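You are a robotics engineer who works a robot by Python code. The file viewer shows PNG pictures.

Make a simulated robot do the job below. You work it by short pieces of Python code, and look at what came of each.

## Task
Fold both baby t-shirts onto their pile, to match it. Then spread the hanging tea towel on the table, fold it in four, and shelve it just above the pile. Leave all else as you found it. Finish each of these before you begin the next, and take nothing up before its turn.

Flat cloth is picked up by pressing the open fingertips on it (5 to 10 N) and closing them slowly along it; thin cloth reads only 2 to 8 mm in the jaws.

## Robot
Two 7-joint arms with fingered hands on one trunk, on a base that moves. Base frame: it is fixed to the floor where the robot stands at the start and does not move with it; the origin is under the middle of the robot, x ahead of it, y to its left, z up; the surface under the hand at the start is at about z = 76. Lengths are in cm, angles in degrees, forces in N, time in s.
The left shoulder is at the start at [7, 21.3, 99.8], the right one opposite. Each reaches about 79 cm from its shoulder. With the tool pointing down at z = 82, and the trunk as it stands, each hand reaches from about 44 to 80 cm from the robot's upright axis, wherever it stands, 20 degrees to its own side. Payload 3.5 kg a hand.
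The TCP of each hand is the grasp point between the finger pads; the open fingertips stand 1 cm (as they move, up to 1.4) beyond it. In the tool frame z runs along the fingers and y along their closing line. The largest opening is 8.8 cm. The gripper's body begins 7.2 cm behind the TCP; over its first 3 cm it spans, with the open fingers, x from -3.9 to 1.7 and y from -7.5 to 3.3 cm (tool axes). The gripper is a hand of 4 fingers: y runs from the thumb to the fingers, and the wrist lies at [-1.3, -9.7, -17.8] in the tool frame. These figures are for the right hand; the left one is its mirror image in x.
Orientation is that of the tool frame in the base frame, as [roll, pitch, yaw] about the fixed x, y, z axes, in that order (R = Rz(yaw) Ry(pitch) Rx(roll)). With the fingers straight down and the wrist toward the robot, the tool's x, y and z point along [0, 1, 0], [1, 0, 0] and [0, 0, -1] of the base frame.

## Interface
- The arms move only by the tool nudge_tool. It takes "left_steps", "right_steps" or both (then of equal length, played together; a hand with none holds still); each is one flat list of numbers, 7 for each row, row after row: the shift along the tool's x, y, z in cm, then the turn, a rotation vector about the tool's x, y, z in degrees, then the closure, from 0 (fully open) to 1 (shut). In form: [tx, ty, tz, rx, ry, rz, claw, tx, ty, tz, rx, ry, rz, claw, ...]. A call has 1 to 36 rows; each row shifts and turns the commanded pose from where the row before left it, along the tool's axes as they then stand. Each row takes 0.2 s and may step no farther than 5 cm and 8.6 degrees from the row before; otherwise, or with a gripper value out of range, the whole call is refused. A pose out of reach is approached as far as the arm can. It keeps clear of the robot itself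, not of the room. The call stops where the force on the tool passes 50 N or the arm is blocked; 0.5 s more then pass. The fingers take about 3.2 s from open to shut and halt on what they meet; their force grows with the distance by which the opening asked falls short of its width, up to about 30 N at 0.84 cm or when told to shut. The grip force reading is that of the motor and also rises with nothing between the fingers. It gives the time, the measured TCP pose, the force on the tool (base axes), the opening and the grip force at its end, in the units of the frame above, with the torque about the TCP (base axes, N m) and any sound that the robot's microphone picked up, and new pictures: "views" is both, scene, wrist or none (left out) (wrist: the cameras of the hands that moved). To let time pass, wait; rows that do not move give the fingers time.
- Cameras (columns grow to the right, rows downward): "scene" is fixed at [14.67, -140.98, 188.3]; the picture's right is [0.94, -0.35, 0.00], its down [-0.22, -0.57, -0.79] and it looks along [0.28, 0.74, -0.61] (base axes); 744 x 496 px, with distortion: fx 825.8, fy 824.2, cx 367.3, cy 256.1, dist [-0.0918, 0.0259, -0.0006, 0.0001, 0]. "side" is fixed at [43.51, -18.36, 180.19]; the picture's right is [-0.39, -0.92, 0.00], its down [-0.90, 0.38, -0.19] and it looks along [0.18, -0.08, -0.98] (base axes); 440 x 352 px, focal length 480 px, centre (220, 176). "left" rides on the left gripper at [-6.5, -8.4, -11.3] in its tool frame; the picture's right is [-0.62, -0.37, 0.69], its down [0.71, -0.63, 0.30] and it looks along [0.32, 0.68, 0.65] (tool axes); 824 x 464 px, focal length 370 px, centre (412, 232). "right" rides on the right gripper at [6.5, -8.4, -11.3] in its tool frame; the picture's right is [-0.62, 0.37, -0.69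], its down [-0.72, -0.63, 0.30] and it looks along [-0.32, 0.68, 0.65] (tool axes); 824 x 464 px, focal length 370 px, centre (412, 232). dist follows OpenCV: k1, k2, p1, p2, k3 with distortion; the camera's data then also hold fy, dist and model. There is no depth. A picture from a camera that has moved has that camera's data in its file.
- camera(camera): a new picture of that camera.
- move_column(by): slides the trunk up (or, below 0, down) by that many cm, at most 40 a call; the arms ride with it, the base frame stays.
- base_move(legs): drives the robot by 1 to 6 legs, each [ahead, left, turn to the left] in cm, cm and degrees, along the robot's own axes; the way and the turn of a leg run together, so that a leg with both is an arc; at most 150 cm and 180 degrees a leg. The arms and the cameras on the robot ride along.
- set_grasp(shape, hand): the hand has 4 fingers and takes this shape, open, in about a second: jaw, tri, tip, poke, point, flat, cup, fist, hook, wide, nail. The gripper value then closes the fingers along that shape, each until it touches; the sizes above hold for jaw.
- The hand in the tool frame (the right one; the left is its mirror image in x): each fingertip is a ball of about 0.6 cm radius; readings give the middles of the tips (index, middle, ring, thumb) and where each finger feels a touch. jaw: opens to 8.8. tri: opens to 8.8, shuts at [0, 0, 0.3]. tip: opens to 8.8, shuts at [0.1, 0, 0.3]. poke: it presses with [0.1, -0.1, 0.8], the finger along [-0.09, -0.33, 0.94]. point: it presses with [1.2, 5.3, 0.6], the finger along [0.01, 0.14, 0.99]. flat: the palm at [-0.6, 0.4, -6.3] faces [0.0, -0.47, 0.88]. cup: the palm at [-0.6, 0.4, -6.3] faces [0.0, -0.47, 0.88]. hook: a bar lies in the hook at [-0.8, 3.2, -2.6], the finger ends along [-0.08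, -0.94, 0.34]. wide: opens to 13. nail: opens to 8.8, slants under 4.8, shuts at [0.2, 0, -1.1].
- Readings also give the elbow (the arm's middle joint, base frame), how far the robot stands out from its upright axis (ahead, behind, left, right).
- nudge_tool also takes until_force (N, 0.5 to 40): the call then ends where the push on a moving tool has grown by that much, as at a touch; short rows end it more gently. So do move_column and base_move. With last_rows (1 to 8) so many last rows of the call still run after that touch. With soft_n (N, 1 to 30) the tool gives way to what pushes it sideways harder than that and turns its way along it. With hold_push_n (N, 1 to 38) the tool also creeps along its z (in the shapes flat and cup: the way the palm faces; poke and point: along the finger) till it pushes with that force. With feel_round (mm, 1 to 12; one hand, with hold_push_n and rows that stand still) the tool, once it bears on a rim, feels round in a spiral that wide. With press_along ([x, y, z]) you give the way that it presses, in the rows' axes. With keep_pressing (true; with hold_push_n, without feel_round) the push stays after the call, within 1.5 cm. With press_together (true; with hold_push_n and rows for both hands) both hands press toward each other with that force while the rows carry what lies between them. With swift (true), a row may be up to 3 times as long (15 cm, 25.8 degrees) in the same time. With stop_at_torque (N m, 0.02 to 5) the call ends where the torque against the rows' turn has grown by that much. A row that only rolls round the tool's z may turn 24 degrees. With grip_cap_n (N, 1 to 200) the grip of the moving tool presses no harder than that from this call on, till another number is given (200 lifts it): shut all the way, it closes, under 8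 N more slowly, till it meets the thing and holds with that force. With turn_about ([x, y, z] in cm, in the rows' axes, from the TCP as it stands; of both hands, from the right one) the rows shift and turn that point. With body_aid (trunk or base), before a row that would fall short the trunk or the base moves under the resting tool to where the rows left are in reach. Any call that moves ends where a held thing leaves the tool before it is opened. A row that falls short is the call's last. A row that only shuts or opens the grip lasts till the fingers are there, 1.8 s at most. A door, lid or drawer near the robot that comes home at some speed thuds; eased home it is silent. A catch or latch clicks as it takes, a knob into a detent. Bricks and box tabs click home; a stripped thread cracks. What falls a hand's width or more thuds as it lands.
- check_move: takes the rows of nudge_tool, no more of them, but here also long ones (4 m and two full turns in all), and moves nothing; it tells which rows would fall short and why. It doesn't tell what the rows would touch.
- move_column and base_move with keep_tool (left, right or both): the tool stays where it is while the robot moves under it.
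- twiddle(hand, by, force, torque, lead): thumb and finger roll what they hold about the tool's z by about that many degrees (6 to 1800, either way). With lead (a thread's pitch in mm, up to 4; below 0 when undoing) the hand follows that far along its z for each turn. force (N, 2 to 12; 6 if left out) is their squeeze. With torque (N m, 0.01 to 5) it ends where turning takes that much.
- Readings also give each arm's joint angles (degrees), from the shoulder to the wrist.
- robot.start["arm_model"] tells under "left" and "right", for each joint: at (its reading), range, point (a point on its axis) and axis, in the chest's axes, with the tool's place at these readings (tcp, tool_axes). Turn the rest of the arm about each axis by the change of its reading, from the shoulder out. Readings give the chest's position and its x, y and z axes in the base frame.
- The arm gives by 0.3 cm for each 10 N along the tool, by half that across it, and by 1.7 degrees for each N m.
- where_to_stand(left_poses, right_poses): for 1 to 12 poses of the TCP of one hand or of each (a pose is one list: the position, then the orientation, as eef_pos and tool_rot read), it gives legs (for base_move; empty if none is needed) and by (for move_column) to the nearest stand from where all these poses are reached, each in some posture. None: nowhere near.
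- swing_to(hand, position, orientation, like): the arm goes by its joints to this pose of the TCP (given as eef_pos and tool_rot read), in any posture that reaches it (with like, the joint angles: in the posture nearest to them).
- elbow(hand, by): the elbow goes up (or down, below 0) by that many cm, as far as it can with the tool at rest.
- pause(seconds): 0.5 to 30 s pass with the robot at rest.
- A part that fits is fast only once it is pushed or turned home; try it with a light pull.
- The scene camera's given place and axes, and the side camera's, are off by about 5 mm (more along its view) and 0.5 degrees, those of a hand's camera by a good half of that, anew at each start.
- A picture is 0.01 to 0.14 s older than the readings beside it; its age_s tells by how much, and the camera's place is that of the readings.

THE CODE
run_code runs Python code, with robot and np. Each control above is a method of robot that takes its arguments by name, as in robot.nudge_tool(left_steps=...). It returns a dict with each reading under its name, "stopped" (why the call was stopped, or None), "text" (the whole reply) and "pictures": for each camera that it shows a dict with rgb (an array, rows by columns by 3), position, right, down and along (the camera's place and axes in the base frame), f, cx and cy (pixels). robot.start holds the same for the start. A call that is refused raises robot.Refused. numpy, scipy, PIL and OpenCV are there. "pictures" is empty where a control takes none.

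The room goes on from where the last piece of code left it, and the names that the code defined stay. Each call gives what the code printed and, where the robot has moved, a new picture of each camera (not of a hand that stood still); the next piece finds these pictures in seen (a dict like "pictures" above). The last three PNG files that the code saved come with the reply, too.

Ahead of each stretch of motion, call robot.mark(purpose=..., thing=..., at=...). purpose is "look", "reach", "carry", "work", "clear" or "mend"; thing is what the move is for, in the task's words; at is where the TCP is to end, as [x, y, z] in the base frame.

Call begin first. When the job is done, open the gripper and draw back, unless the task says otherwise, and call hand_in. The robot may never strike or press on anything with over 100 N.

Request:
begin()

```text
The code runs in /workdir/runs/start0.
time_s: 0.0
left_eef_pos: [56.22, -0.45, 108.15]
left_tool_rot: [-180.0, 0.1, 89.6]
left_ft_force: [0.0, 0.0, 0.0]
left_torque: [0.0, 0.0, 0.0]
left_opening: 8.76
left_grasp_force: 0.1
left_shape: jaw
left_fingertips: [[-0.49, 4.87, 0.24], [0.93, 4.93, 0.29], [2.35, 5.03, 0.07], [0.02, -5.0, 0.08]]
left_joint angles: [149.7, -8.8, 47.7, 59.7, 58.7, -41.6, -18.2]
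left_elbow: [23.21, 14.7, 123.71]
right_eef_pos: [42.72, -38.1, 118.84]
right_tool_rot: [-179.7, 0.0, 90.5]
right_ft_force: [0.0, 0.0, 0.0]
right_torque: [0.0, 0.0, 0.0]
right_opening: 8.76
right_grasp_force: 0.0
right_shape: jaw
right_fingertips: [[0.54, 4.94, 0.17], [-0.93, 5.0, 0.28], [-2.2, 4.93, 0.0], [-0.05, -5.0, 0.12]]
right_joint angles: [170.1, 4.2, -55.1, 65.0, -77.8, -54.2, 28.4]
right_elbow: [13.69, -25.79, 128.28]
trunk travel left (down, up): [-56.1, 27.9]
robot x, y, heading: [0.04, 0.22, -0.1]
stands out: [63.0, 26.0, 27.0, 48.0]
chest position: [0.26, -0.15, 99.77]
chest axes: [[1.0, 0.0, -0.0026], [0.0, 1.0, 0.0013], [0.0026, -0.0013, 1.0]]
at 0 s; pictures: scene, right, left, side
```

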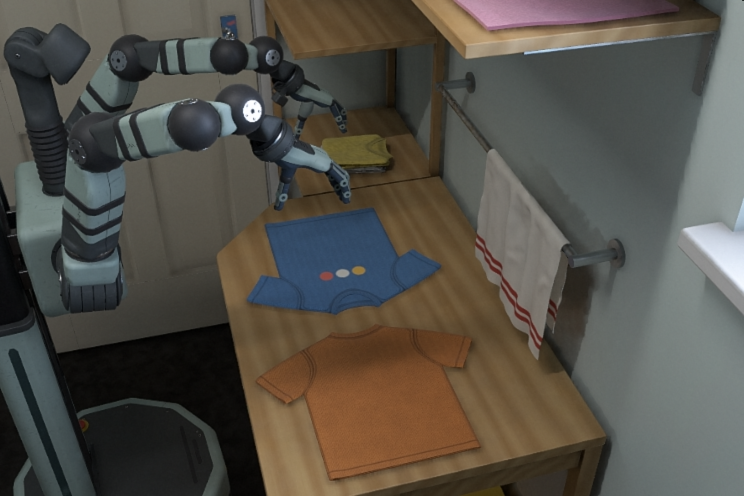

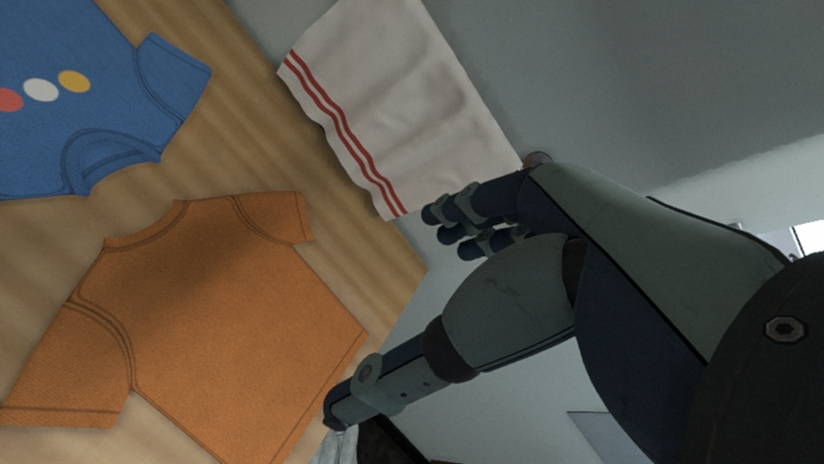

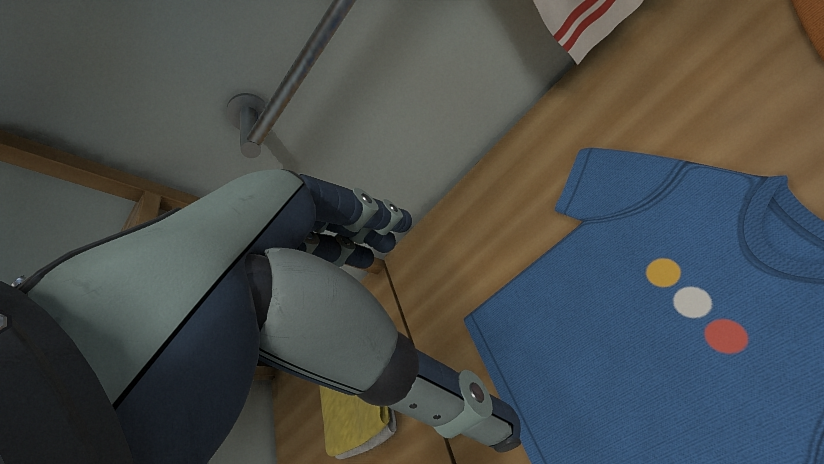

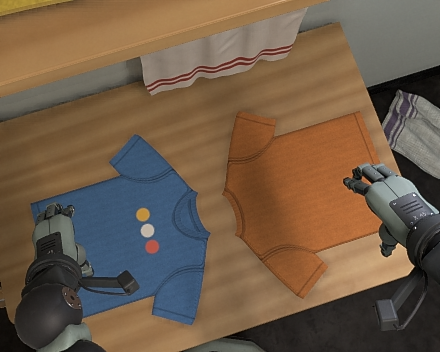

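```python
import numpy as np, cv2, json
from PIL import Image
st = robot.start
print(st.keys())
for k,v in st['pictures'].items():
    print(k, {kk:(vv if kk!='rgb' else vv.shape) for kk,vv in v.items()})
print(st['arm_model'])
def save(img,name,scale=1,box=None):
    im=Image.fromarray(img)
    if box: im=im.crop(box)
    im=im.resize((int(im.width*scale),int(im.height*scale)),Image.LANCZOS)
    im.save(name)
P=st['pictures']
save(P['scene']['rgb'],'scene0.png',2)
save(P['scene']['rgb'],'scene0_pile.png',6,(260,80,460,220))
save(P['side']['rgb'],'side0.png',3)
import os; print(os.getcwd(), os.listdir('.'))
```

```text
dict_keys(['stopped', 'text', 'time_s', 'left_eef_pos', 'left_tool_rot', 'left_ft_force', 'left_torque', 'left_opening', 'left_grasp_force', 'left_shape', 'left_fingertips', 'left_joint angles', 'left_elbow', 'right_eef_pos', 'right_tool_rot', 'right_ft_force', 'right_torque', 'right_opening', 'right_grasp_force', 'right_shape', 'right_fingertips', 'right_joint angles', 'right_elbow', 'trunk travel left (down, up)', 'robot x, y, heading', 'stands out', 'chest position', 'chest axes', 'pictures', 'arm_model'])
scene {'position': array([  14.67, -140.98,  188.3 ]), 'right': array([ 0.9353, -0.3539,  0.    ]), 'down': array([-0.2153, -0.5689, -0.7937]), 'along': array([ 0.2809,  0.7423, -0.6083]), 'f': 825.8, 'cx': 367.3, 'cy': 256.1, 'fy': 824.2, 'dist': array([-0.0918,  0.0259, -0.0006,  0.0001,  0.    ]), 'model': 'radial', 'age_s': 0.063, 'rgb': (496, 744, 3)}
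right {'position': array([ 34.34, -31.66, 130.25]), 'right': array([ 0.3759, -0.6166,  0.6918]), 'down': array([-0.6251, -0.7198, -0.3018]), 'along': array([ 0.684 , -0.3189, -0.656 ]), 'f': 370.5, 'cx': 412.0, 'cy': 232.0, 'age_s': 0.014, 'rgb': (464, 824, 3)}
left {'position': array([ 47.82,  -6.89, 119.52]), 'right': array([-0.3719, -0.6179, -0.6927]), 'down': array([-0.6234,  0.7192, -0.3067]), 'along': array([ 0.6877,  0.3178, -0.6527]), 'f': 370.5, 'cx': 412.0, 'cy': 232.0, 'age_s': 0.028, 'rgb': (464, 824, 3)}
side {'position': array([ 43.51, -18.36, 180.19]), 'right': array([-0.3904, -0.9206,  0.    ]), 'down': array([-0.9032,  0.383 , -0.1937]), 'along': array([ 0.1783, -0.0756, -0.9811]), 'f': 479.6, 'cx': 220.0, 'cy': 176.0, 'age_s': 0.118, 'rgb': (352, 440, 3)}
{'left': {'at': [149.72, -8.82, 47.69, 59.75, 58.7, -41.59, -18.24], 'range': [[-66.0, 170.0], [-23.0, 147.0], [-147.0, 147.0], [2.0, 144.0], [-84.0, 84.0], [-115.0, 115.0], [-172.0, 172.0]], 'point': [[6.74, 14.67, 0.01], [6.74, 21.42, 0.01], [11.14, 20.07, 7.57], [22.9, 14.81, 23.97], [38.97, -0.2, 27.96], [45.88, 1.24, 26.42], [49.22, 1.2, 22.04]], 'axis': [[0.0, -1.0, 0.0013], [-0.8648, 0.0007, 0.5021], [-0.4961, 0.1522, -0.8548], [0.6914, 0.6648, -0.2829], [0.1639, 0.237, 0.9576], [0.2421, -0.9507, 0.1938], [-0.6065, 0.0077, 0.7951]], 'slides': [False, False, False, False, False, False, False], 'tcp': [55.67, -0.16, 8.7], 'tool_axes': [[0.0071, 1.0, -0.0043], [1.0, -0.0071, 0.0059], [0.0059, -0.0043, -1.0]]}, 'right': {'at': [170.1, 4.19, -55.14, 65.03, -77.85, -54.22, 28.41], 'range': [[-66.0, 170.0], [-23.0, 147.0], [-147.0, 147.0], [2.0, 144.0], [-84.0, 84.0], [-115.0, 115.0], [-172.0, 172.0]], 'point': [[6.74, -14.41, 0.05], [6.74, -21.16, 0.06], [8.24, -21.79, 8.76], [13.33, -25.65, 28.62], [25.79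, -41.95, 37.47], [32.43, -39.1, 37.19], [35.74, -39.08, 32.8]], 'axis': [[0.0, -1.0, 0.0013], [0.9855, -0.0002, -0.1694], [0.169, -0.0718, 0.983], [0.8158, 0.5699, -0.0986], [0.0803, -0.2805, -0.9565], [0.3882, -0.875, 0.2892], [0.602, 0.0031, -0.7985]], 'slides': [False, False, False, False, False, False, False], 'tcp': [42.11, -37.8, 19.41], 'tool_axes': [[-0.0094, 1.0, -0.0032], [1.0, 0.0094, 0.0002], [0.0002, -0.0032, -1.0]]}}
/workdir/runs/start0 ['now.json', '.link', '.new', '.mark', 'side0.png', 'scene0_pile.png', '.shown', 'scene0.png', 'printed.txt', 'pics']
at 0 s; pictures: scene0.png, scene0_pile.png, side0.png
```

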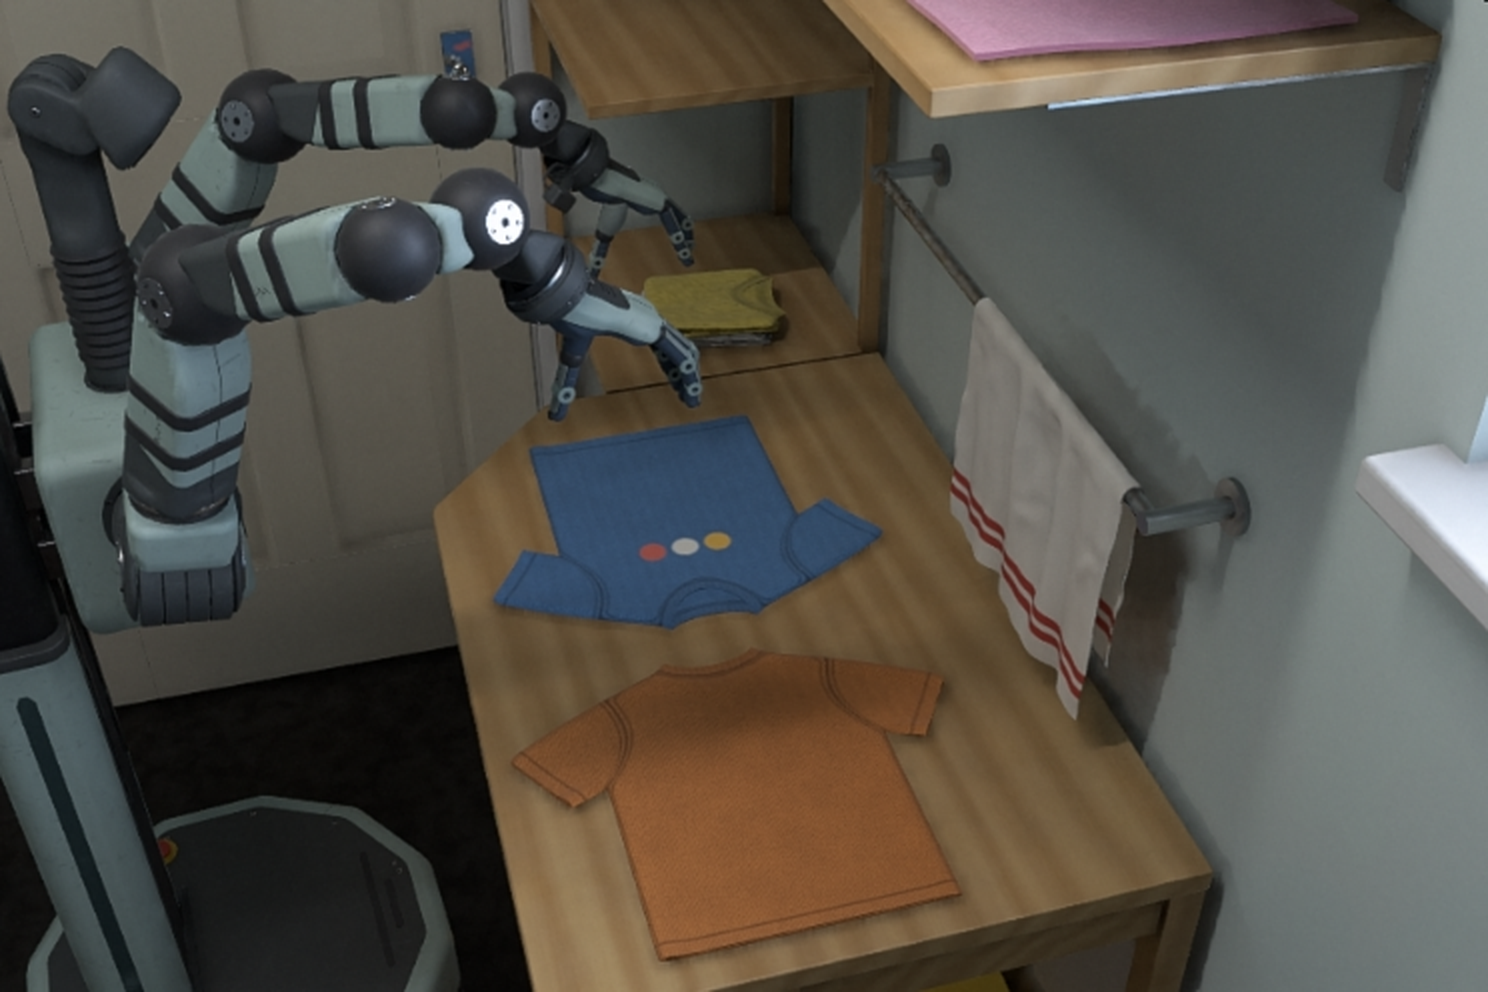

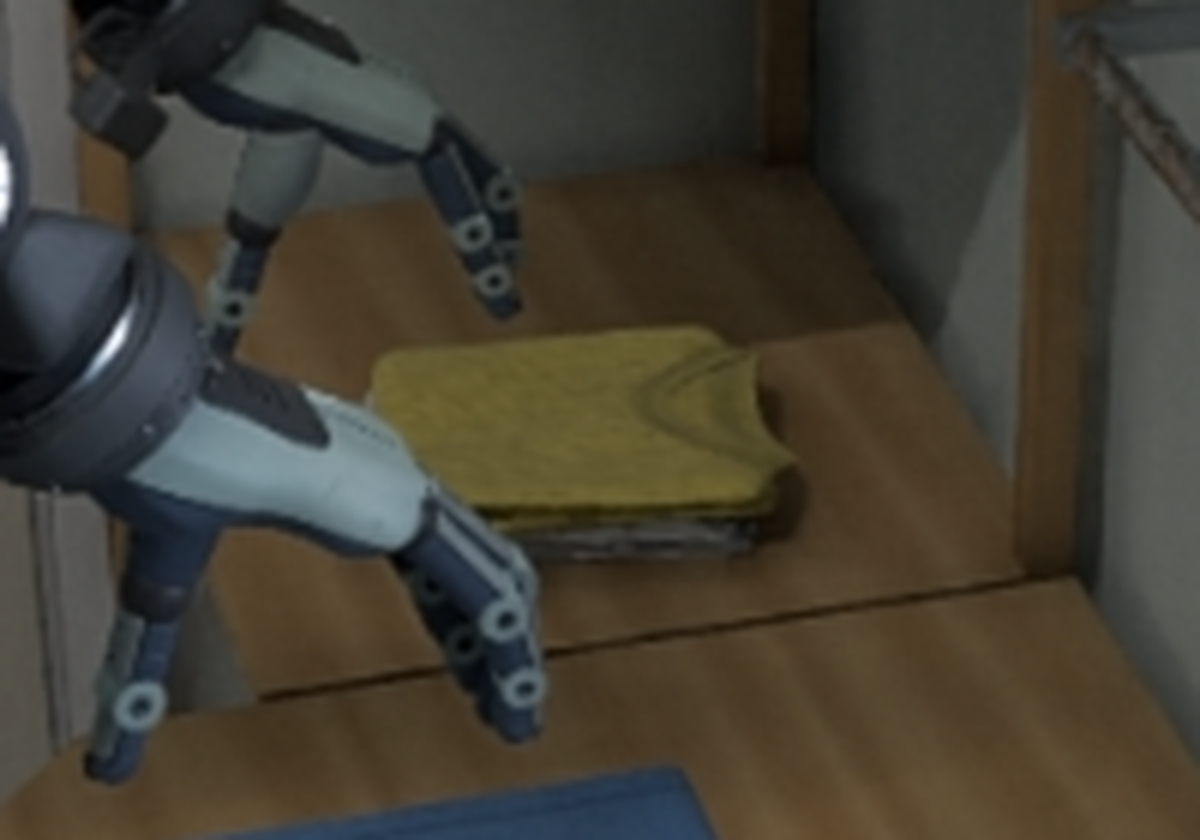

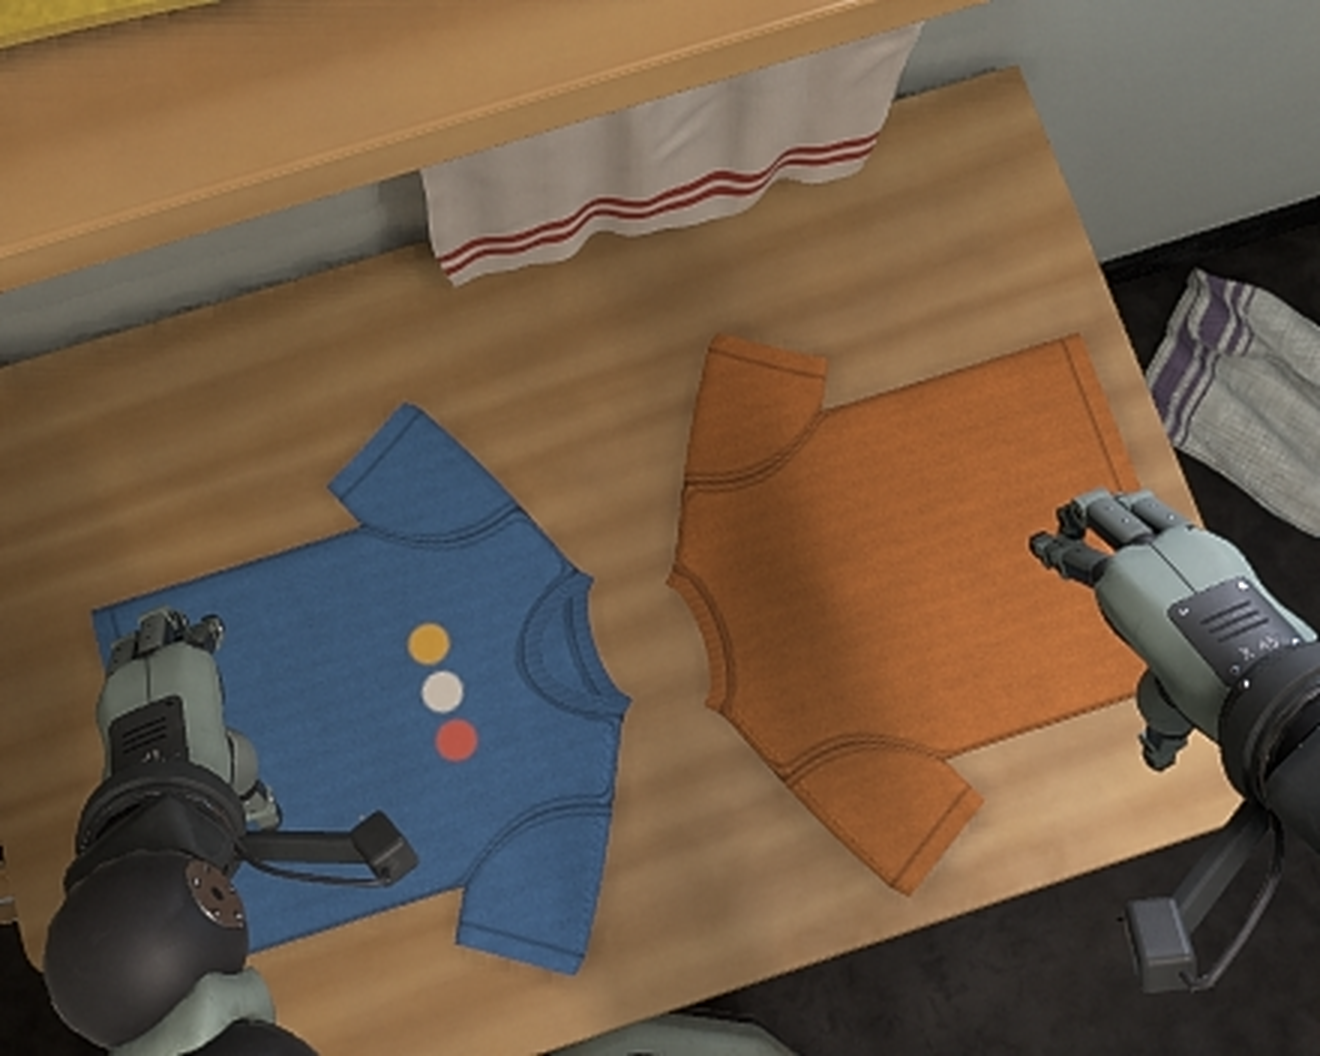

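```python
from scipy.spatial.transform import Rotation as Rot
def ray(c,u,v):
    fx=c['f']; fy=c.get('fy',fx)
    K=np.array([[fx,0,c['cx']],[0,fy,c['cy']],[0,0,1]])
    if 'dist' in c:
        p=cv2.undistortPoints(np.array([[[u,v]]],float),K,np.array(c['dist'],float))[0,0]
    else: p=[(u-c['cx'])/fx,(v-c['cy'])/fy]
    d=np.array(c['right'])*p[0]+np.array(c['down'])*p[1]+np.array(c['along'])
    return np.array(c['position'],float),d/np.linalg.norm(d)
def onz(c,u,v,z=76):
    o,d=ray(c,u,v); return o+d*(z-o[2])/d[2]
def onx(c,u,v,x):
    o,d=ray(c,u,v); return o+d*(x-o[0])/d[0]
def ony(c,u,v,y):
    o,d=ray(c,u,v); return o+d*(y-o[1])/d[1]
def proj(c,X):
    X=np.atleast_2d(np.array(X,float))-np.array(c['position'])
    a=X@np.array(c['right']); b=X@np.array(c['down']); w=X@np.array(c['along'])
    x=a/w;y=b/w
    if 'dist' in c:
        k1,k2,p1,p2,k3=c['dist']; r2=x*x+y*y; g=1+k1*r2+k2*r2*r2+k3*r2**3
        x,y=x*g+2*p1*x*y+p2*(r2+2*x*x), y*g+p1*(r2+2*y*y)+2*p2*x*y
    return np.stack([x*c['f']+c['cx'],y*c.get('fy',c['f'])+c['cy']],-1)
def tri(*obs):
    A=np.zeros((3,3));b=np.zeros(3);rs=[]
    for c,u,v in obs:
        o,d=ray(c,u,v);M=np.eye(3)-np.outer(d,d);A+=M;b+=M@o;rs.append((o,M))
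    X=np.linalg.solve(A,b)
    return X.round(1),[round(float(np.linalg.norm(M@(X-o))),2) for o,M in rs]
def topview(c,z=76,xr=(20,100),yr=(-70,90),s=8,grid=True):
    # picture: up=+x, left=+y
    xs=np.arange(xr[1],xr[0],-1/s); ys=np.arange(yr[1],yr[0],-1/s)
    X,Y=np.meshgrid(xs,ys,indexing='ij')
    pts=np.stack([X.ravel(),Y.ravel(),np.full(X.size,z)],-1)
    uv=proj(c,pts); w=(pts-np.array(c['position']))@np.array(c['along'])
    uv[w<=0.1]=-10
    uv=uv.reshape(X.shape+(2,)).astype(np.float32)
    im=cv2.remap(c['rgb'],uv[...,0],uv[...,1],cv2.INTER_CUBIC)
    if grid:
        ov=im.copy()
        for x in range(int(np.ceil(xr[0]/5))*5,int(xr[1])+1,5):
            r=int(round((xr[1]-x)*s)); cv2.line(ov,(0,r),(im.shape[1],r),(255,255,255) if x%10==0 else (160,160,160),1)
        for y in range(int(np.ceil(yr[0]/5))*5,int(yr[1])+1,5):
            q=int(round((yr[1]-y)*s)); cv2.line(ov,(q,0),(q,im.shape[0]),(255,255,255) if y%10==0 else (160,160,160),1)
        im=cv2.addWeighted(ov,0.3,im,0.7,0)
        for x in range(int(np.ceil(xr[0]/10))*10,int(xr[1])+1,10):
            cv2.putText(im,str(x),(2,int((xr[1]-x)*s)-2),0,0.45,(0,255,0),1)
        for y in range(int(np.ceil(yr[0]/10))*10,int(yr[1])+1,10):
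            cv2.putText(im,str(y),(int((yr[1]-y)*s)+2,12),0,0.45,(0,255,255),1)
    return im
S,D,L,R_=P['scene'],P['side'],P['left'],P['right']
print('yellow dot',tri((S,358.5,270.5),(D,142.6,214.6),(L,663,272),(R_,74,82)))
print('white dot',tri((S,342.7,273.3),(D,147.3,230.6),(L,692,302),(R_,41,90)))
print('red dot',tri((S,326.5,276),(D,152,246.6),(L,726,336)))
print('orange hem far',tri((S,480,447),(D,359.5,111.5),(R_,368,334)))
print('blue hem far',tri((S,374,208.5),(D,31,203),(L,465,319)))
print('towel L corner',tri((S,476,257),(D,151.5,95),(L,578,64),(R_,277,71)))
print('towel R corner',tri((S,538,359),(R_,386,221)))
print('table far right',tri((S,605,437),(D,339.5,22),(R_,428,268)))
print('table far left',tri((S,440,177),(L,385,262)))
Image.fromarray(topview(S,76,(20,110),(-70,100),8)).save('t_scene.png')
Image.fromarray(topview(D,76,(20,100),(-70,50),10)).save('t_side.png')
Image.fromarray(topview(L,76,(20,100),(-30,90),10)).save('t_left.png')
```

```text
yellow dot (array([61.9, -7.5, 76. ]), [1.11, 0.78, 0.32, 0.72])
white dot (array([58.3, -7.2, 76. ]), [1.19, 0.8, 0.34, 0.72])
red dot (array([54.7, -7.1, 75.8]), [1.13, 0.79, 0.35])
orange hem far (array([ 64.9, -61.4,  75.9]), [0.67, 1.02, 0.53])
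blue hem far (array([74.2, 14.4, 75.1]), [0.97, 0.86, 0.21])
towel L corner (array([ 84.3, -19.3,  82.3]), [0.96, 0.81, 0.5, 1.11])
towel R corner (array([ 83. , -49.9,  80.3]), [0.06, 0.06])
table far right (array([ 87. , -66.9,  75.4]), [0.51, 1.13, 0.95])
table far left (array([97.6, 24.6, 73. ]), [0.31, 0.31])
at 0 s; pictures: t_scene.png, t_side.png, t_left.png
```

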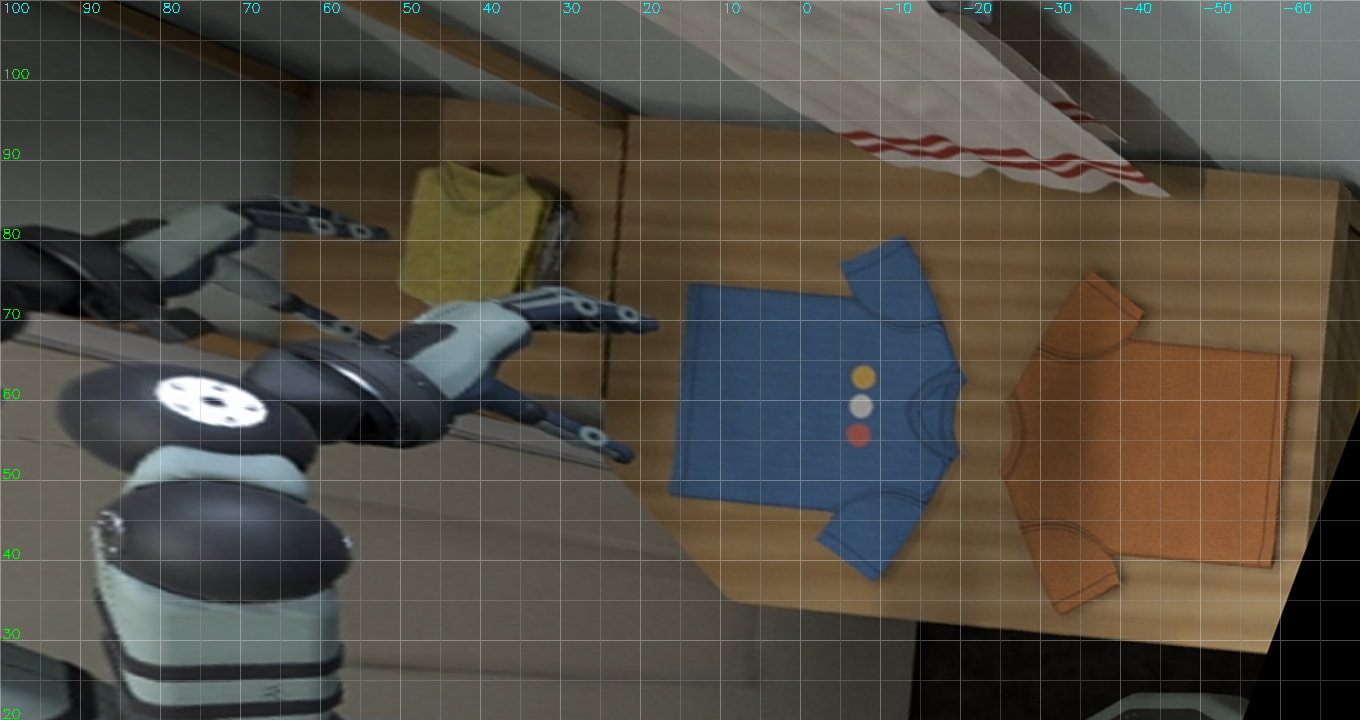

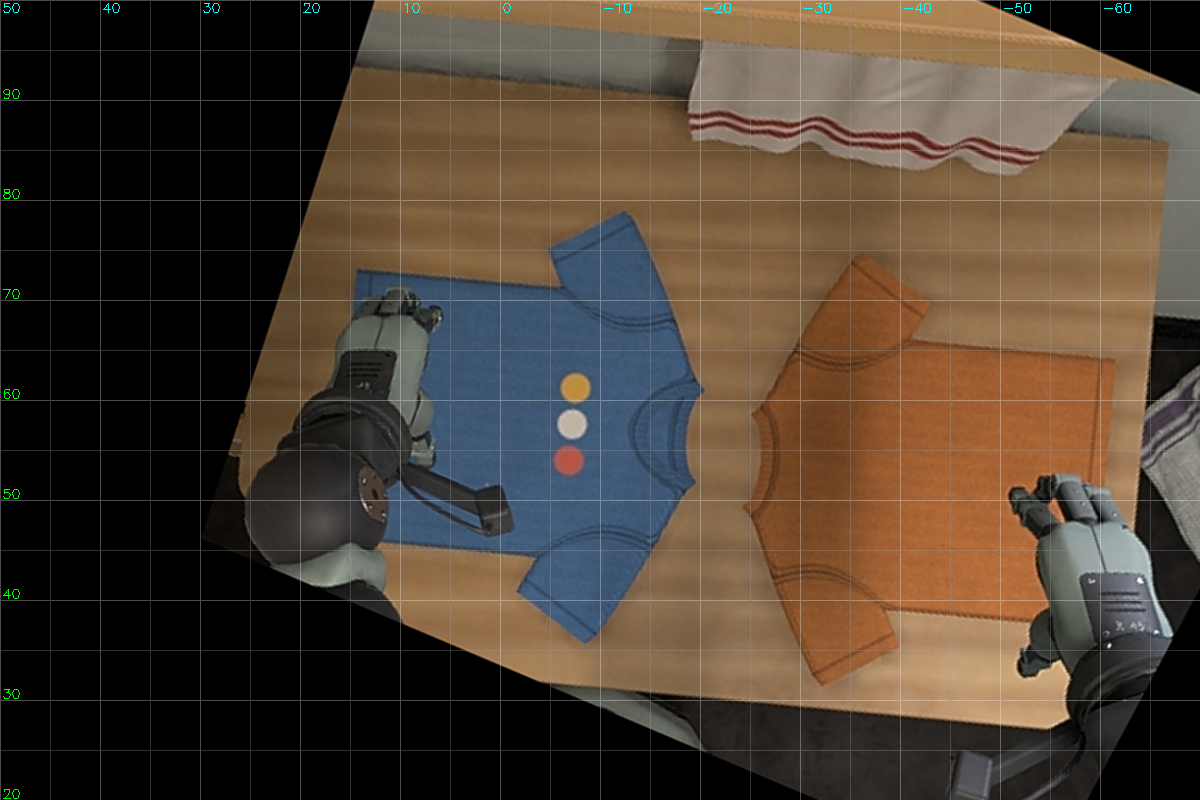

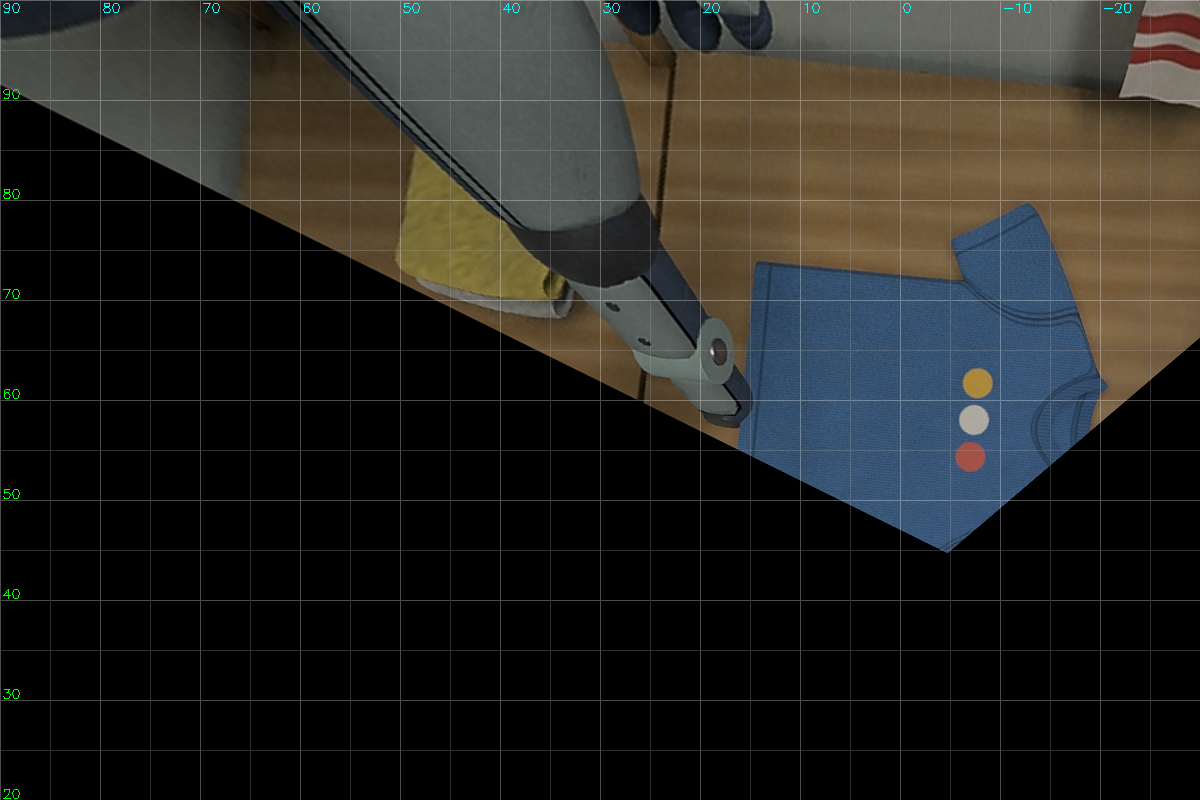

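```python
save(L['rgb'],'a.png',5,(280,330,480,464))
save(R_['rgb'],'b.png',4,(0,20,330,300))
save(S['rgb'],'c.png',4,(240,0,560,230))
```

```text
at 0 s; pictures: a.png, b.png, c.png
```

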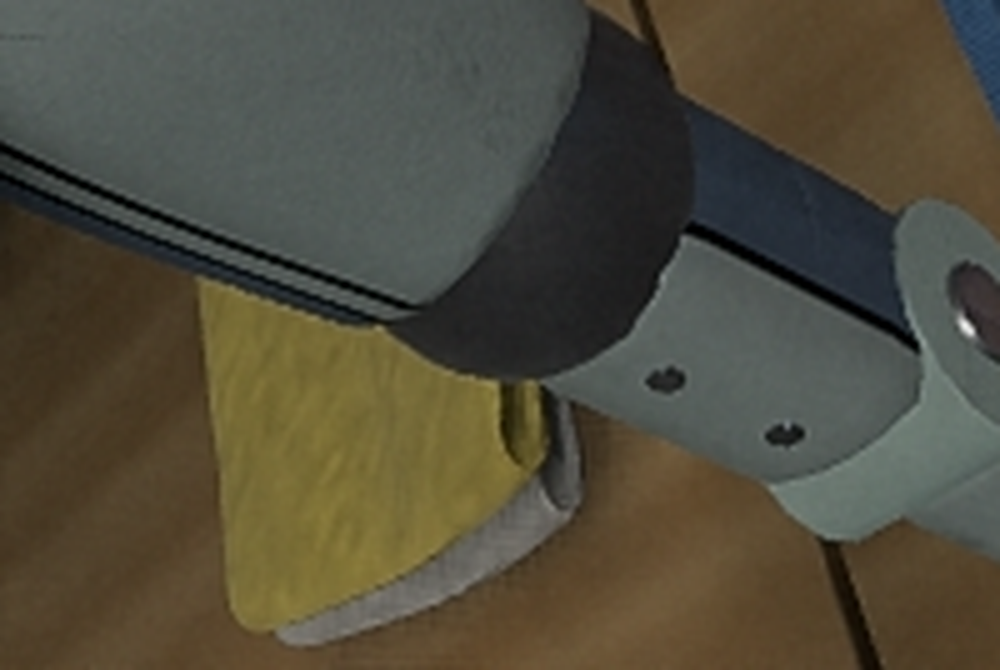

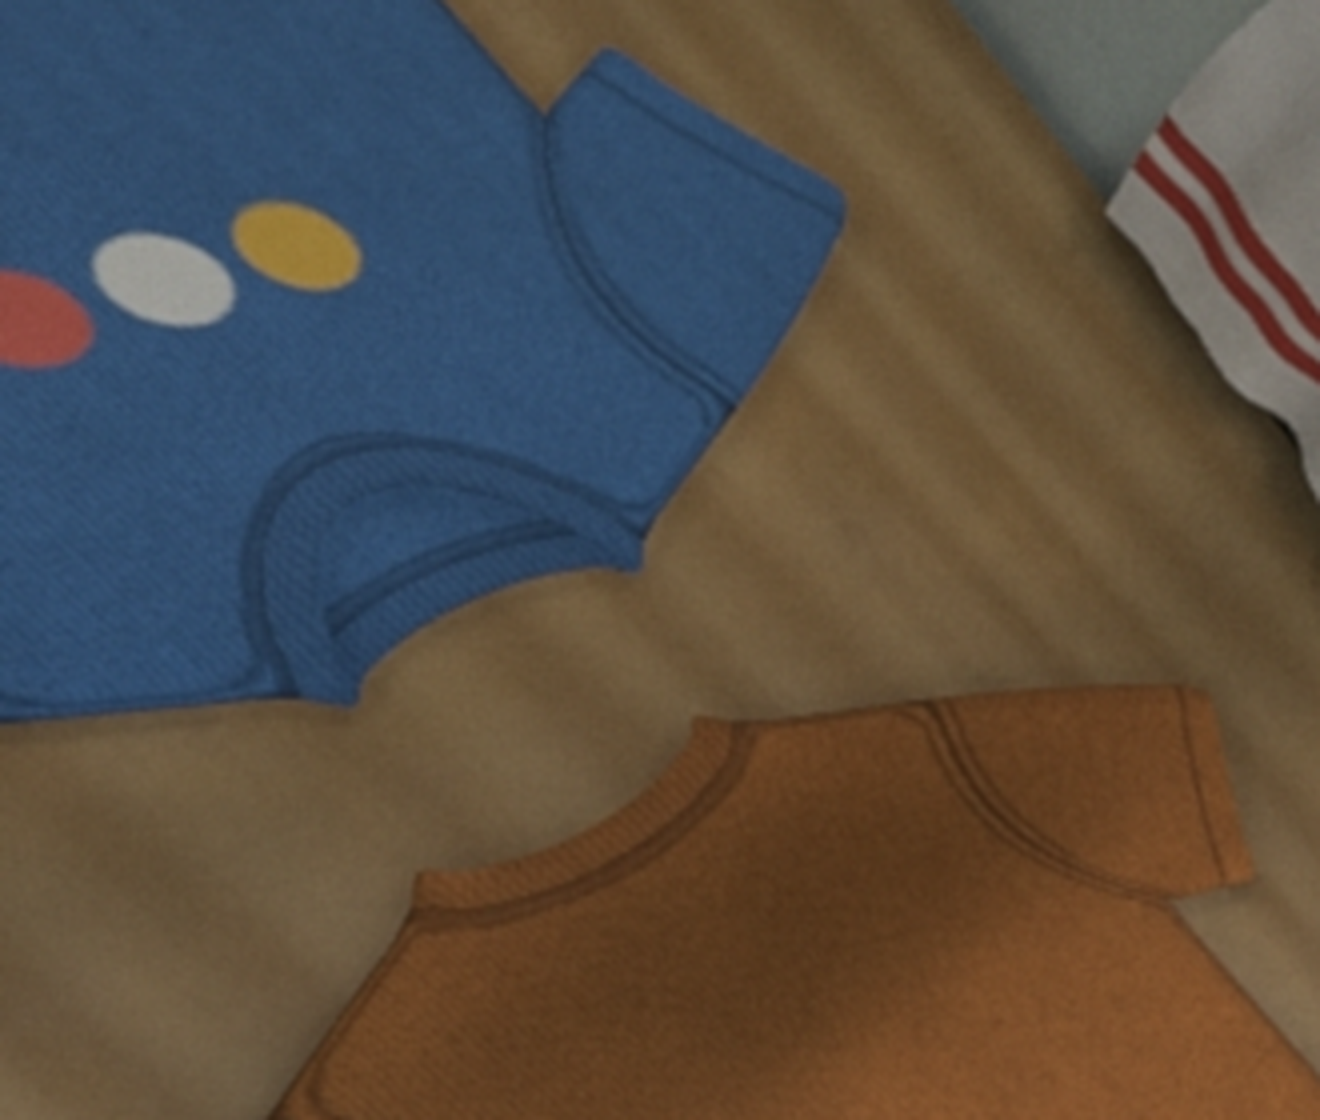

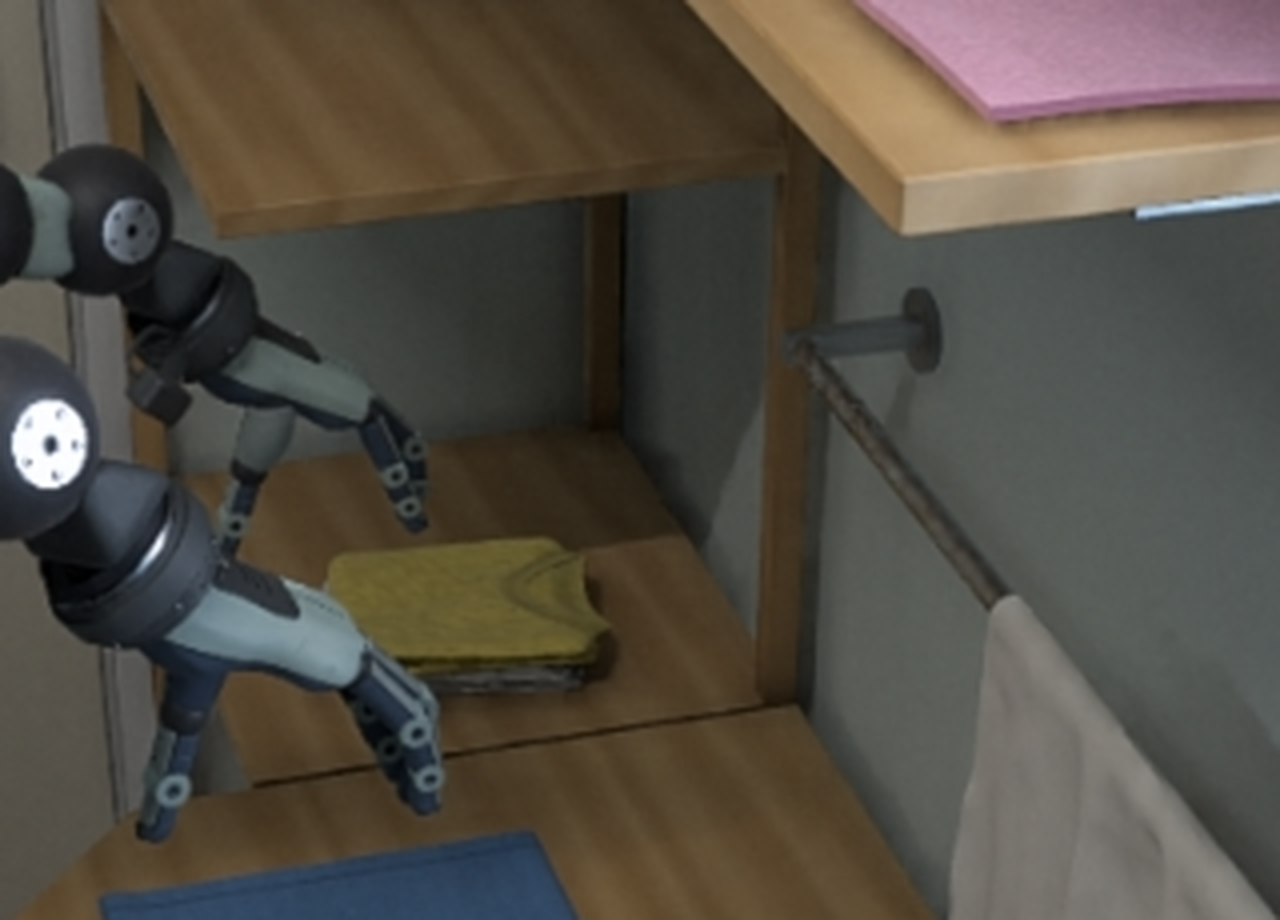

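```python
from scipy.optimize import least_squares
obs={
'yd':dict(S=(358.5,270.5),D=(142.6,214.6),L=(663,272),R=(74,81.5)),
'wd':dict(S=(342.7,273.3),D=(147.3,230.6),L=(692,302),R=(41,89.8)),
'rd':dict(S=(326.5,276),D=(152,246.6),L=(726,336)),
'ohf':dict(S=(480,447),D=(359.7,111.3),R=(368,334)),
'bhf':dict(S=(374,208),D=(30.7,203),L=(465,319)),
'bs1':dict(S=(441,266.5),D=(136.7,134),L=(583,148),R=(212,71)),
'bs2':dict(S=(413,249.3),D=(109.3,162),L=(555,211),R=(152,31.5)),
'bpit':dict(D=(120,175.5),L=(583,221),R=(136,49)),
'bn1':dict(S=(381,305.5),D=(197.5,192.7),L=(787,176),R=(160.5,162.5)),
'bn2':dict(S=(335.5,314.5),D=(210.5,233.5),R=(89.5,196.5)),
'on1':dict(S=(377,324),D=(222.3,194),R=(174,199)),
'on2':dict(S=(332,333),D=(235.5,235.5),R=(104.5,237.7)),
'os1':dict(S=(472,338),D=(238.3,111.5),R=(303,192)),
'os2':dict(S=(463,367.5),D=(275.7,118.7),R=(313.5,240)),
'os3':dict(S=(288,403.5),D=(328,266.3),R=(117,428)),
'os4':dict(S=(256,381),D=(302.7,298.7)),
'bs3':dict(S=(247,300),D=(192.3,325)),
'bs4':dict(S=(262,275),D=(152,314.3)),
'tfr':dict(S=(605.5,436.5),D=(339.7,22),R=(428,268)),
}
cams0=dict(S=S,D=D,L=L,R=R_)
def adj(c,p):
    c=dict(c); Rm=Rot.from_rotvec(np.radians(p[3:])).as_matrix()
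    c['position']=np.array(c['position'])+p[:3]
    for k in('right','down','along'): c[k]=Rm@np.array(c[k])
    return c
names=list(obs)
x0=np.concatenate([np.zeros(24),[76.],np.concatenate([onz(D,*obs[n]['D'])[:2] for n in names])])
def res(x):
    r=[];cs={}
    for i,k in enumerate('SDLR'):
        p=x[6*i:6*i+6]; cs[k]=adj(cams0[k],p)
        r+=list(p[:3]/(0.55 if k in'SD' else 0.4))+list(p[3:]/(0.5 if k in 'SD' else 0.35))
    r.append((x[24]-76.1)/0.4)
    for j,n in enumerate(names):
        X=[x[25+2*j],x[26+2*j],x[24]]
        for k,uv in obs[n].items(): r+=list((proj(cs[k],X)[0]-uv)/0.7)
    return np.array(r)
sol=least_squares(res,x0); x=sol.x
print(x[:24].reshape(4,6).round(2),x[24],np.sqrt(np.mean(sol.fun[25:]**2)))
CAL={k:x[6*i:6*i+6] for i,k in enumerate('SDLR')}
for j,n in enumerate(names): print(n,x[25+2*j:27+2*j].round(1))
def cal(pics,name):
    return adj(pics[name],CAL['S' if name=='scene' else 'D']) if name in('scene','side') else pics[name]
Sc,Dc=cal(P,'scene'),cal(P,'side'); Lc=adj(L,CAL['L']); Rc=adj(R_,CAL['R'])
for n,uv in dict(tfl=(440,176.3),tfr=(605.5,436.5),chamf1=(217,254),shelf_fr=(303,196),shelf_backleft=(395,107.5),post=(429,175),bhn=(265,224),ohn=(331,480.5)).items(): print(n,onz(Sc,*uv,76).round(1))
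print('front edge',onz(Dc,410,276,76),onz(Dc,182,351,76))
print('rail L',tri((Sc,440,87),(Lc,250,149)))
print('rail mount L',tri((Sc,471,82.5),(Lc,245,111)))
print('rail mount R',tri((Sc,617,253),(Rc,538,162)))
print('towel top R',tri((Sc,569,243),(Rc,522,166)))
print('towel L',tri((Sc,476,257),(Dc,151.5,95),(Lc,578,64),(Rc,277,71)))
print('towel R',tri((Sc,538,359),(Rc,386,221)))
```

```text
[[-0.22 -0.02  0.38  0.08  0.08  0.42]
 [ 0.21 -0.05 -0.12  0.01 -0.25  0.26]
 [ 0.26  0.06 -0.23  0.04  0.03  0.36]
 [-0.25 -0.03 -0.28 -0.23 -0.04 -0.43]] 76.47786381620882 0.7250075907596703
yd [61.7 -7.5]
wd [58.1 -7.2]
rd [54.4 -6.9]
ohf [ 64.5 -61.2]
bhf [73.3 14.1]
bs1 [ 79.1 -12.8]
bs2 [75.6 -4.8]
bpit [71.7 -6.2]
bn1 [ 61.5 -20.4]
bn2 [ 52.3 -19.6]
on1 [ 59.1 -25.1]
on2 [ 49.8 -24.2]
os1 [ 75.4 -36. ]
os2 [ 70.2 -42.9]
os3 [ 36.2 -40. ]
os4 [ 32.2 -32.2]
bs3 [36.2 -8.8]
bs4 [41.4 -1.9]
tfr [ 86.3 -66.7]
tfl [94.7 22.4 76. ]
tfr [ 86.5 -66.6  76. ]
chamf1 [33.8  9.8 76. ]
shelf_fr [58.9 25.9 76. ]
shelf_backleft [98.1 62.1 76. ]
post [92.3 24.  76. ]
bhn [47.  17.4 76. ]
ohn [ 38.3 -58.5  76. ]
front edge [ 27.5774966  -55.16654815  76.        ] [32.21617077 -4.89253508 76.        ]
rail L (array([ 87.5,  10.4, 108. ]), [0.12, 0.12])
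rail mount L (array([ 94.5,   9.2, 108.5]), [0.21, 0.21])
rail mount R (array([ 89.2, -55.6, 108.3]), [0.17, 0.17])
towel top R (array([ 82.1, -51.9, 109.2]), [0.17, 0.17])
towel L (array([ 83.9, -19.1,  82.7]), [0.14, 0.05, 0.11, 0.19])
towel R (array([ 81.4, -50. ,  81.5]), [0.12, 0.12])
at 0 s; pictures: none, as the robot has not moved
```

```python
th=np.radians(-5.27)
ex=np.array([np.cos(th),np.sin(th),0]); ey=np.array([-np.sin(th),np.cos(th),0]); ez=np.array([0,0,1.])
def toT(X): X=np.array(X,float); return np.array([X@ex,X@ey,X[2] if len(X)>2 else 0]) 
def fromT(u,v,z): return u*ex+v*ey+z*ez
def onplane(c,u,v,n,d0):
    o,d=ray(c,u,v); return o+d*(d0-o@n)/(d@n)
for j,n in enumerate(names): print(n,toT(list(x[25+2*j:27+2*j])+[76]).round(1))
for n,X in dict(tfl=[94.7,22.4,76],tfr=[86.5,-66.6,76],ch=[33.8,9.8,76],sfr=[58.9,25.9,76],sbl=[98.1,62.1,76],bhn=[47,17.4,76],ohn=[38.3,-58.5,76],fe=[32.2,-4.9,76],fe2=[27.6,-55.2,76],railL=[87.5,10.4,108],mL=[94.5,9.2,108.5],mR=[89.2,-55.6,108.3],twR=[82.1,-51.9,109.2],twLb=[83.9,-19.1,82.7],twRb=[81.4,-50,81.5]).items(): print(n,toT(X).round(1))
vS=toT([58.9,25.9,76])[1]
print('upper shelf front right top',toT(onplane(Sc,295,52.5,ey,vS)),'bottom',toT(onplane(Sc,295.5,59,ey,vS)))
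print('upper shelf back right top',toT(onplane(Sc,436,36.5,ey,vS)))
print('towel top L',toT(onplane(Sc,493,149,ex,86.2)))
print('towel top R',toT(onplane(Sc,569,243,ex,86.2)))
print('towel back bottom',toT(onplane(Sc,553.5,333,ey,-44)))
print('wall shelf back R',toT(onplane(Sc,719,17,ex,93.2)))
vv=toT(onplane(Sc,719,17,ex,93.2))[1]
print('wall shelf front R top',toT(onplane(Sc,466,45,ey,vv)),toT(onplane(Sc,466,58.5,ey,vv)))
for z in (79,80,81):
  print(z,[toT(onz(Sc,u,v,z)).round(1)[:2] for u,v in [(322.5,139),(378,134.5),(386,138),(392,157),(388,163.5),(340,165)]], [toT(onz(Lc,u,v,z)).round(1)[:2] for u,v in [(327,456),(388,423),(320,387)]])
print([toT(onz(Lc,u,v,77)).round(1)[:2] for u,v in [(338,459),(396,432)]],[toT(onz(Sc,u,v,76)).round(1)[:2] for u,v in [(385,172),(350,173)]])
```

```text
yd [62.1 -1.8 76. ]
wd [58.5 -1.8 76. ]
rd [54.8 -1.9 76. ]
ohf [ 69.9 -55.   76. ]
bhf [71.7 20.7 76. ]
bs1 [80.  -5.4 76. ]
bs2 [75.7  2.2 76. ]
bpit [72.   0.5 76. ]
bn1 [ 63.1 -14.6  76. ]
bn2 [ 53.9 -14.7  76. ]
on1 [ 61.1 -19.6  76. ]
on2 [ 51.9 -19.6  76. ]
os1 [ 78.3 -28.9  76. ]
os2 [ 73.8 -36.2  76. ]
os3 [ 39.7 -36.5  76. ]
os4 [ 35.  -29.1  76. ]
bs3 [36.9 -5.5 76. ]
bs4 [41.4  2.  76. ]
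tfr [ 92.1 -58.4  76. ]
tfl [92.2 31.  76. ]
tfr [ 92.3 -58.4  76. ]
ch [32.8 12.9 76. ]
sfr [56.3 31.2 76. ]
sbl [92.  70.8 76. ]
bhn [45.2 21.6 76. ]
ohn [ 43.5 -54.7  76. ]
fe [32.5 -1.9 76. ]
fe2 [ 32.6 -52.4  76. ]
railL [ 86.2  18.4 108. ]
mL [ 93.3  17.8 108.5]
mR [ 93.9 -47.2 108.3]
twR [ 86.5 -44.1 109.2]
twLb [ 85.3 -11.3  82.7]
twRb [ 85.6 -42.3  81.5]
upper shelf front right top [ 56.34181093  31.20043754 114.04460335] bottom [ 56.37349691  31.20043754 112.48993889]
upper shelf back right top [ 89.29354757  31.20043754 114.21757866]
towel top L [ 86.2        -12.25901476 109.12990881]
towel top R [ 86.2        -44.70879342 109.86223949]
towel back bottom [ 86.85516327 -44.          89.35486148]
wall shelf back R [ 93.2        -58.04076735 152.21176884]
wall shelf front R top [ 60.41689234 -58.04076735 151.86368523] [ 60.53227119 -58.04076735 150.23270633]
79 [array([66.2, 52.7]), array([81.3, 51.2]), array([82.8, 48.8]), array([81.5, 38.7]), array([79.6, 35.8]), array([67.6, 38.3])] [array([66.7, 52.8]), array([65.2, 37.8]), array([77.7, 51.9])]
80 [array([65.8, 51. ]), array([80.8, 49.5]), array([82.3, 47.1]), array([81. , 37.1]), array([79.1, 34.2]), array([67.2, 36.7])] [array([66.2, 51.4]), array([64.7, 36.8]), array([76.9, 50.5])]
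81 [array([65.5, 49.2]), array([80.3, 47.7]), array([81.8, 45.3]), array([80.5, 35.5]), array([78.7, 32.6]), array([66.8, 35.1])] [array([65.8, 50. ]), array([64.3, 35.8]), array([76.2, 49.2])]
[array([66. , 52.8]), array([64.2, 38.7])] [array([79.1, 36.7]), array([70.2, 38.6])]
at 0 s; pictures: none, as the robot has not moved
```

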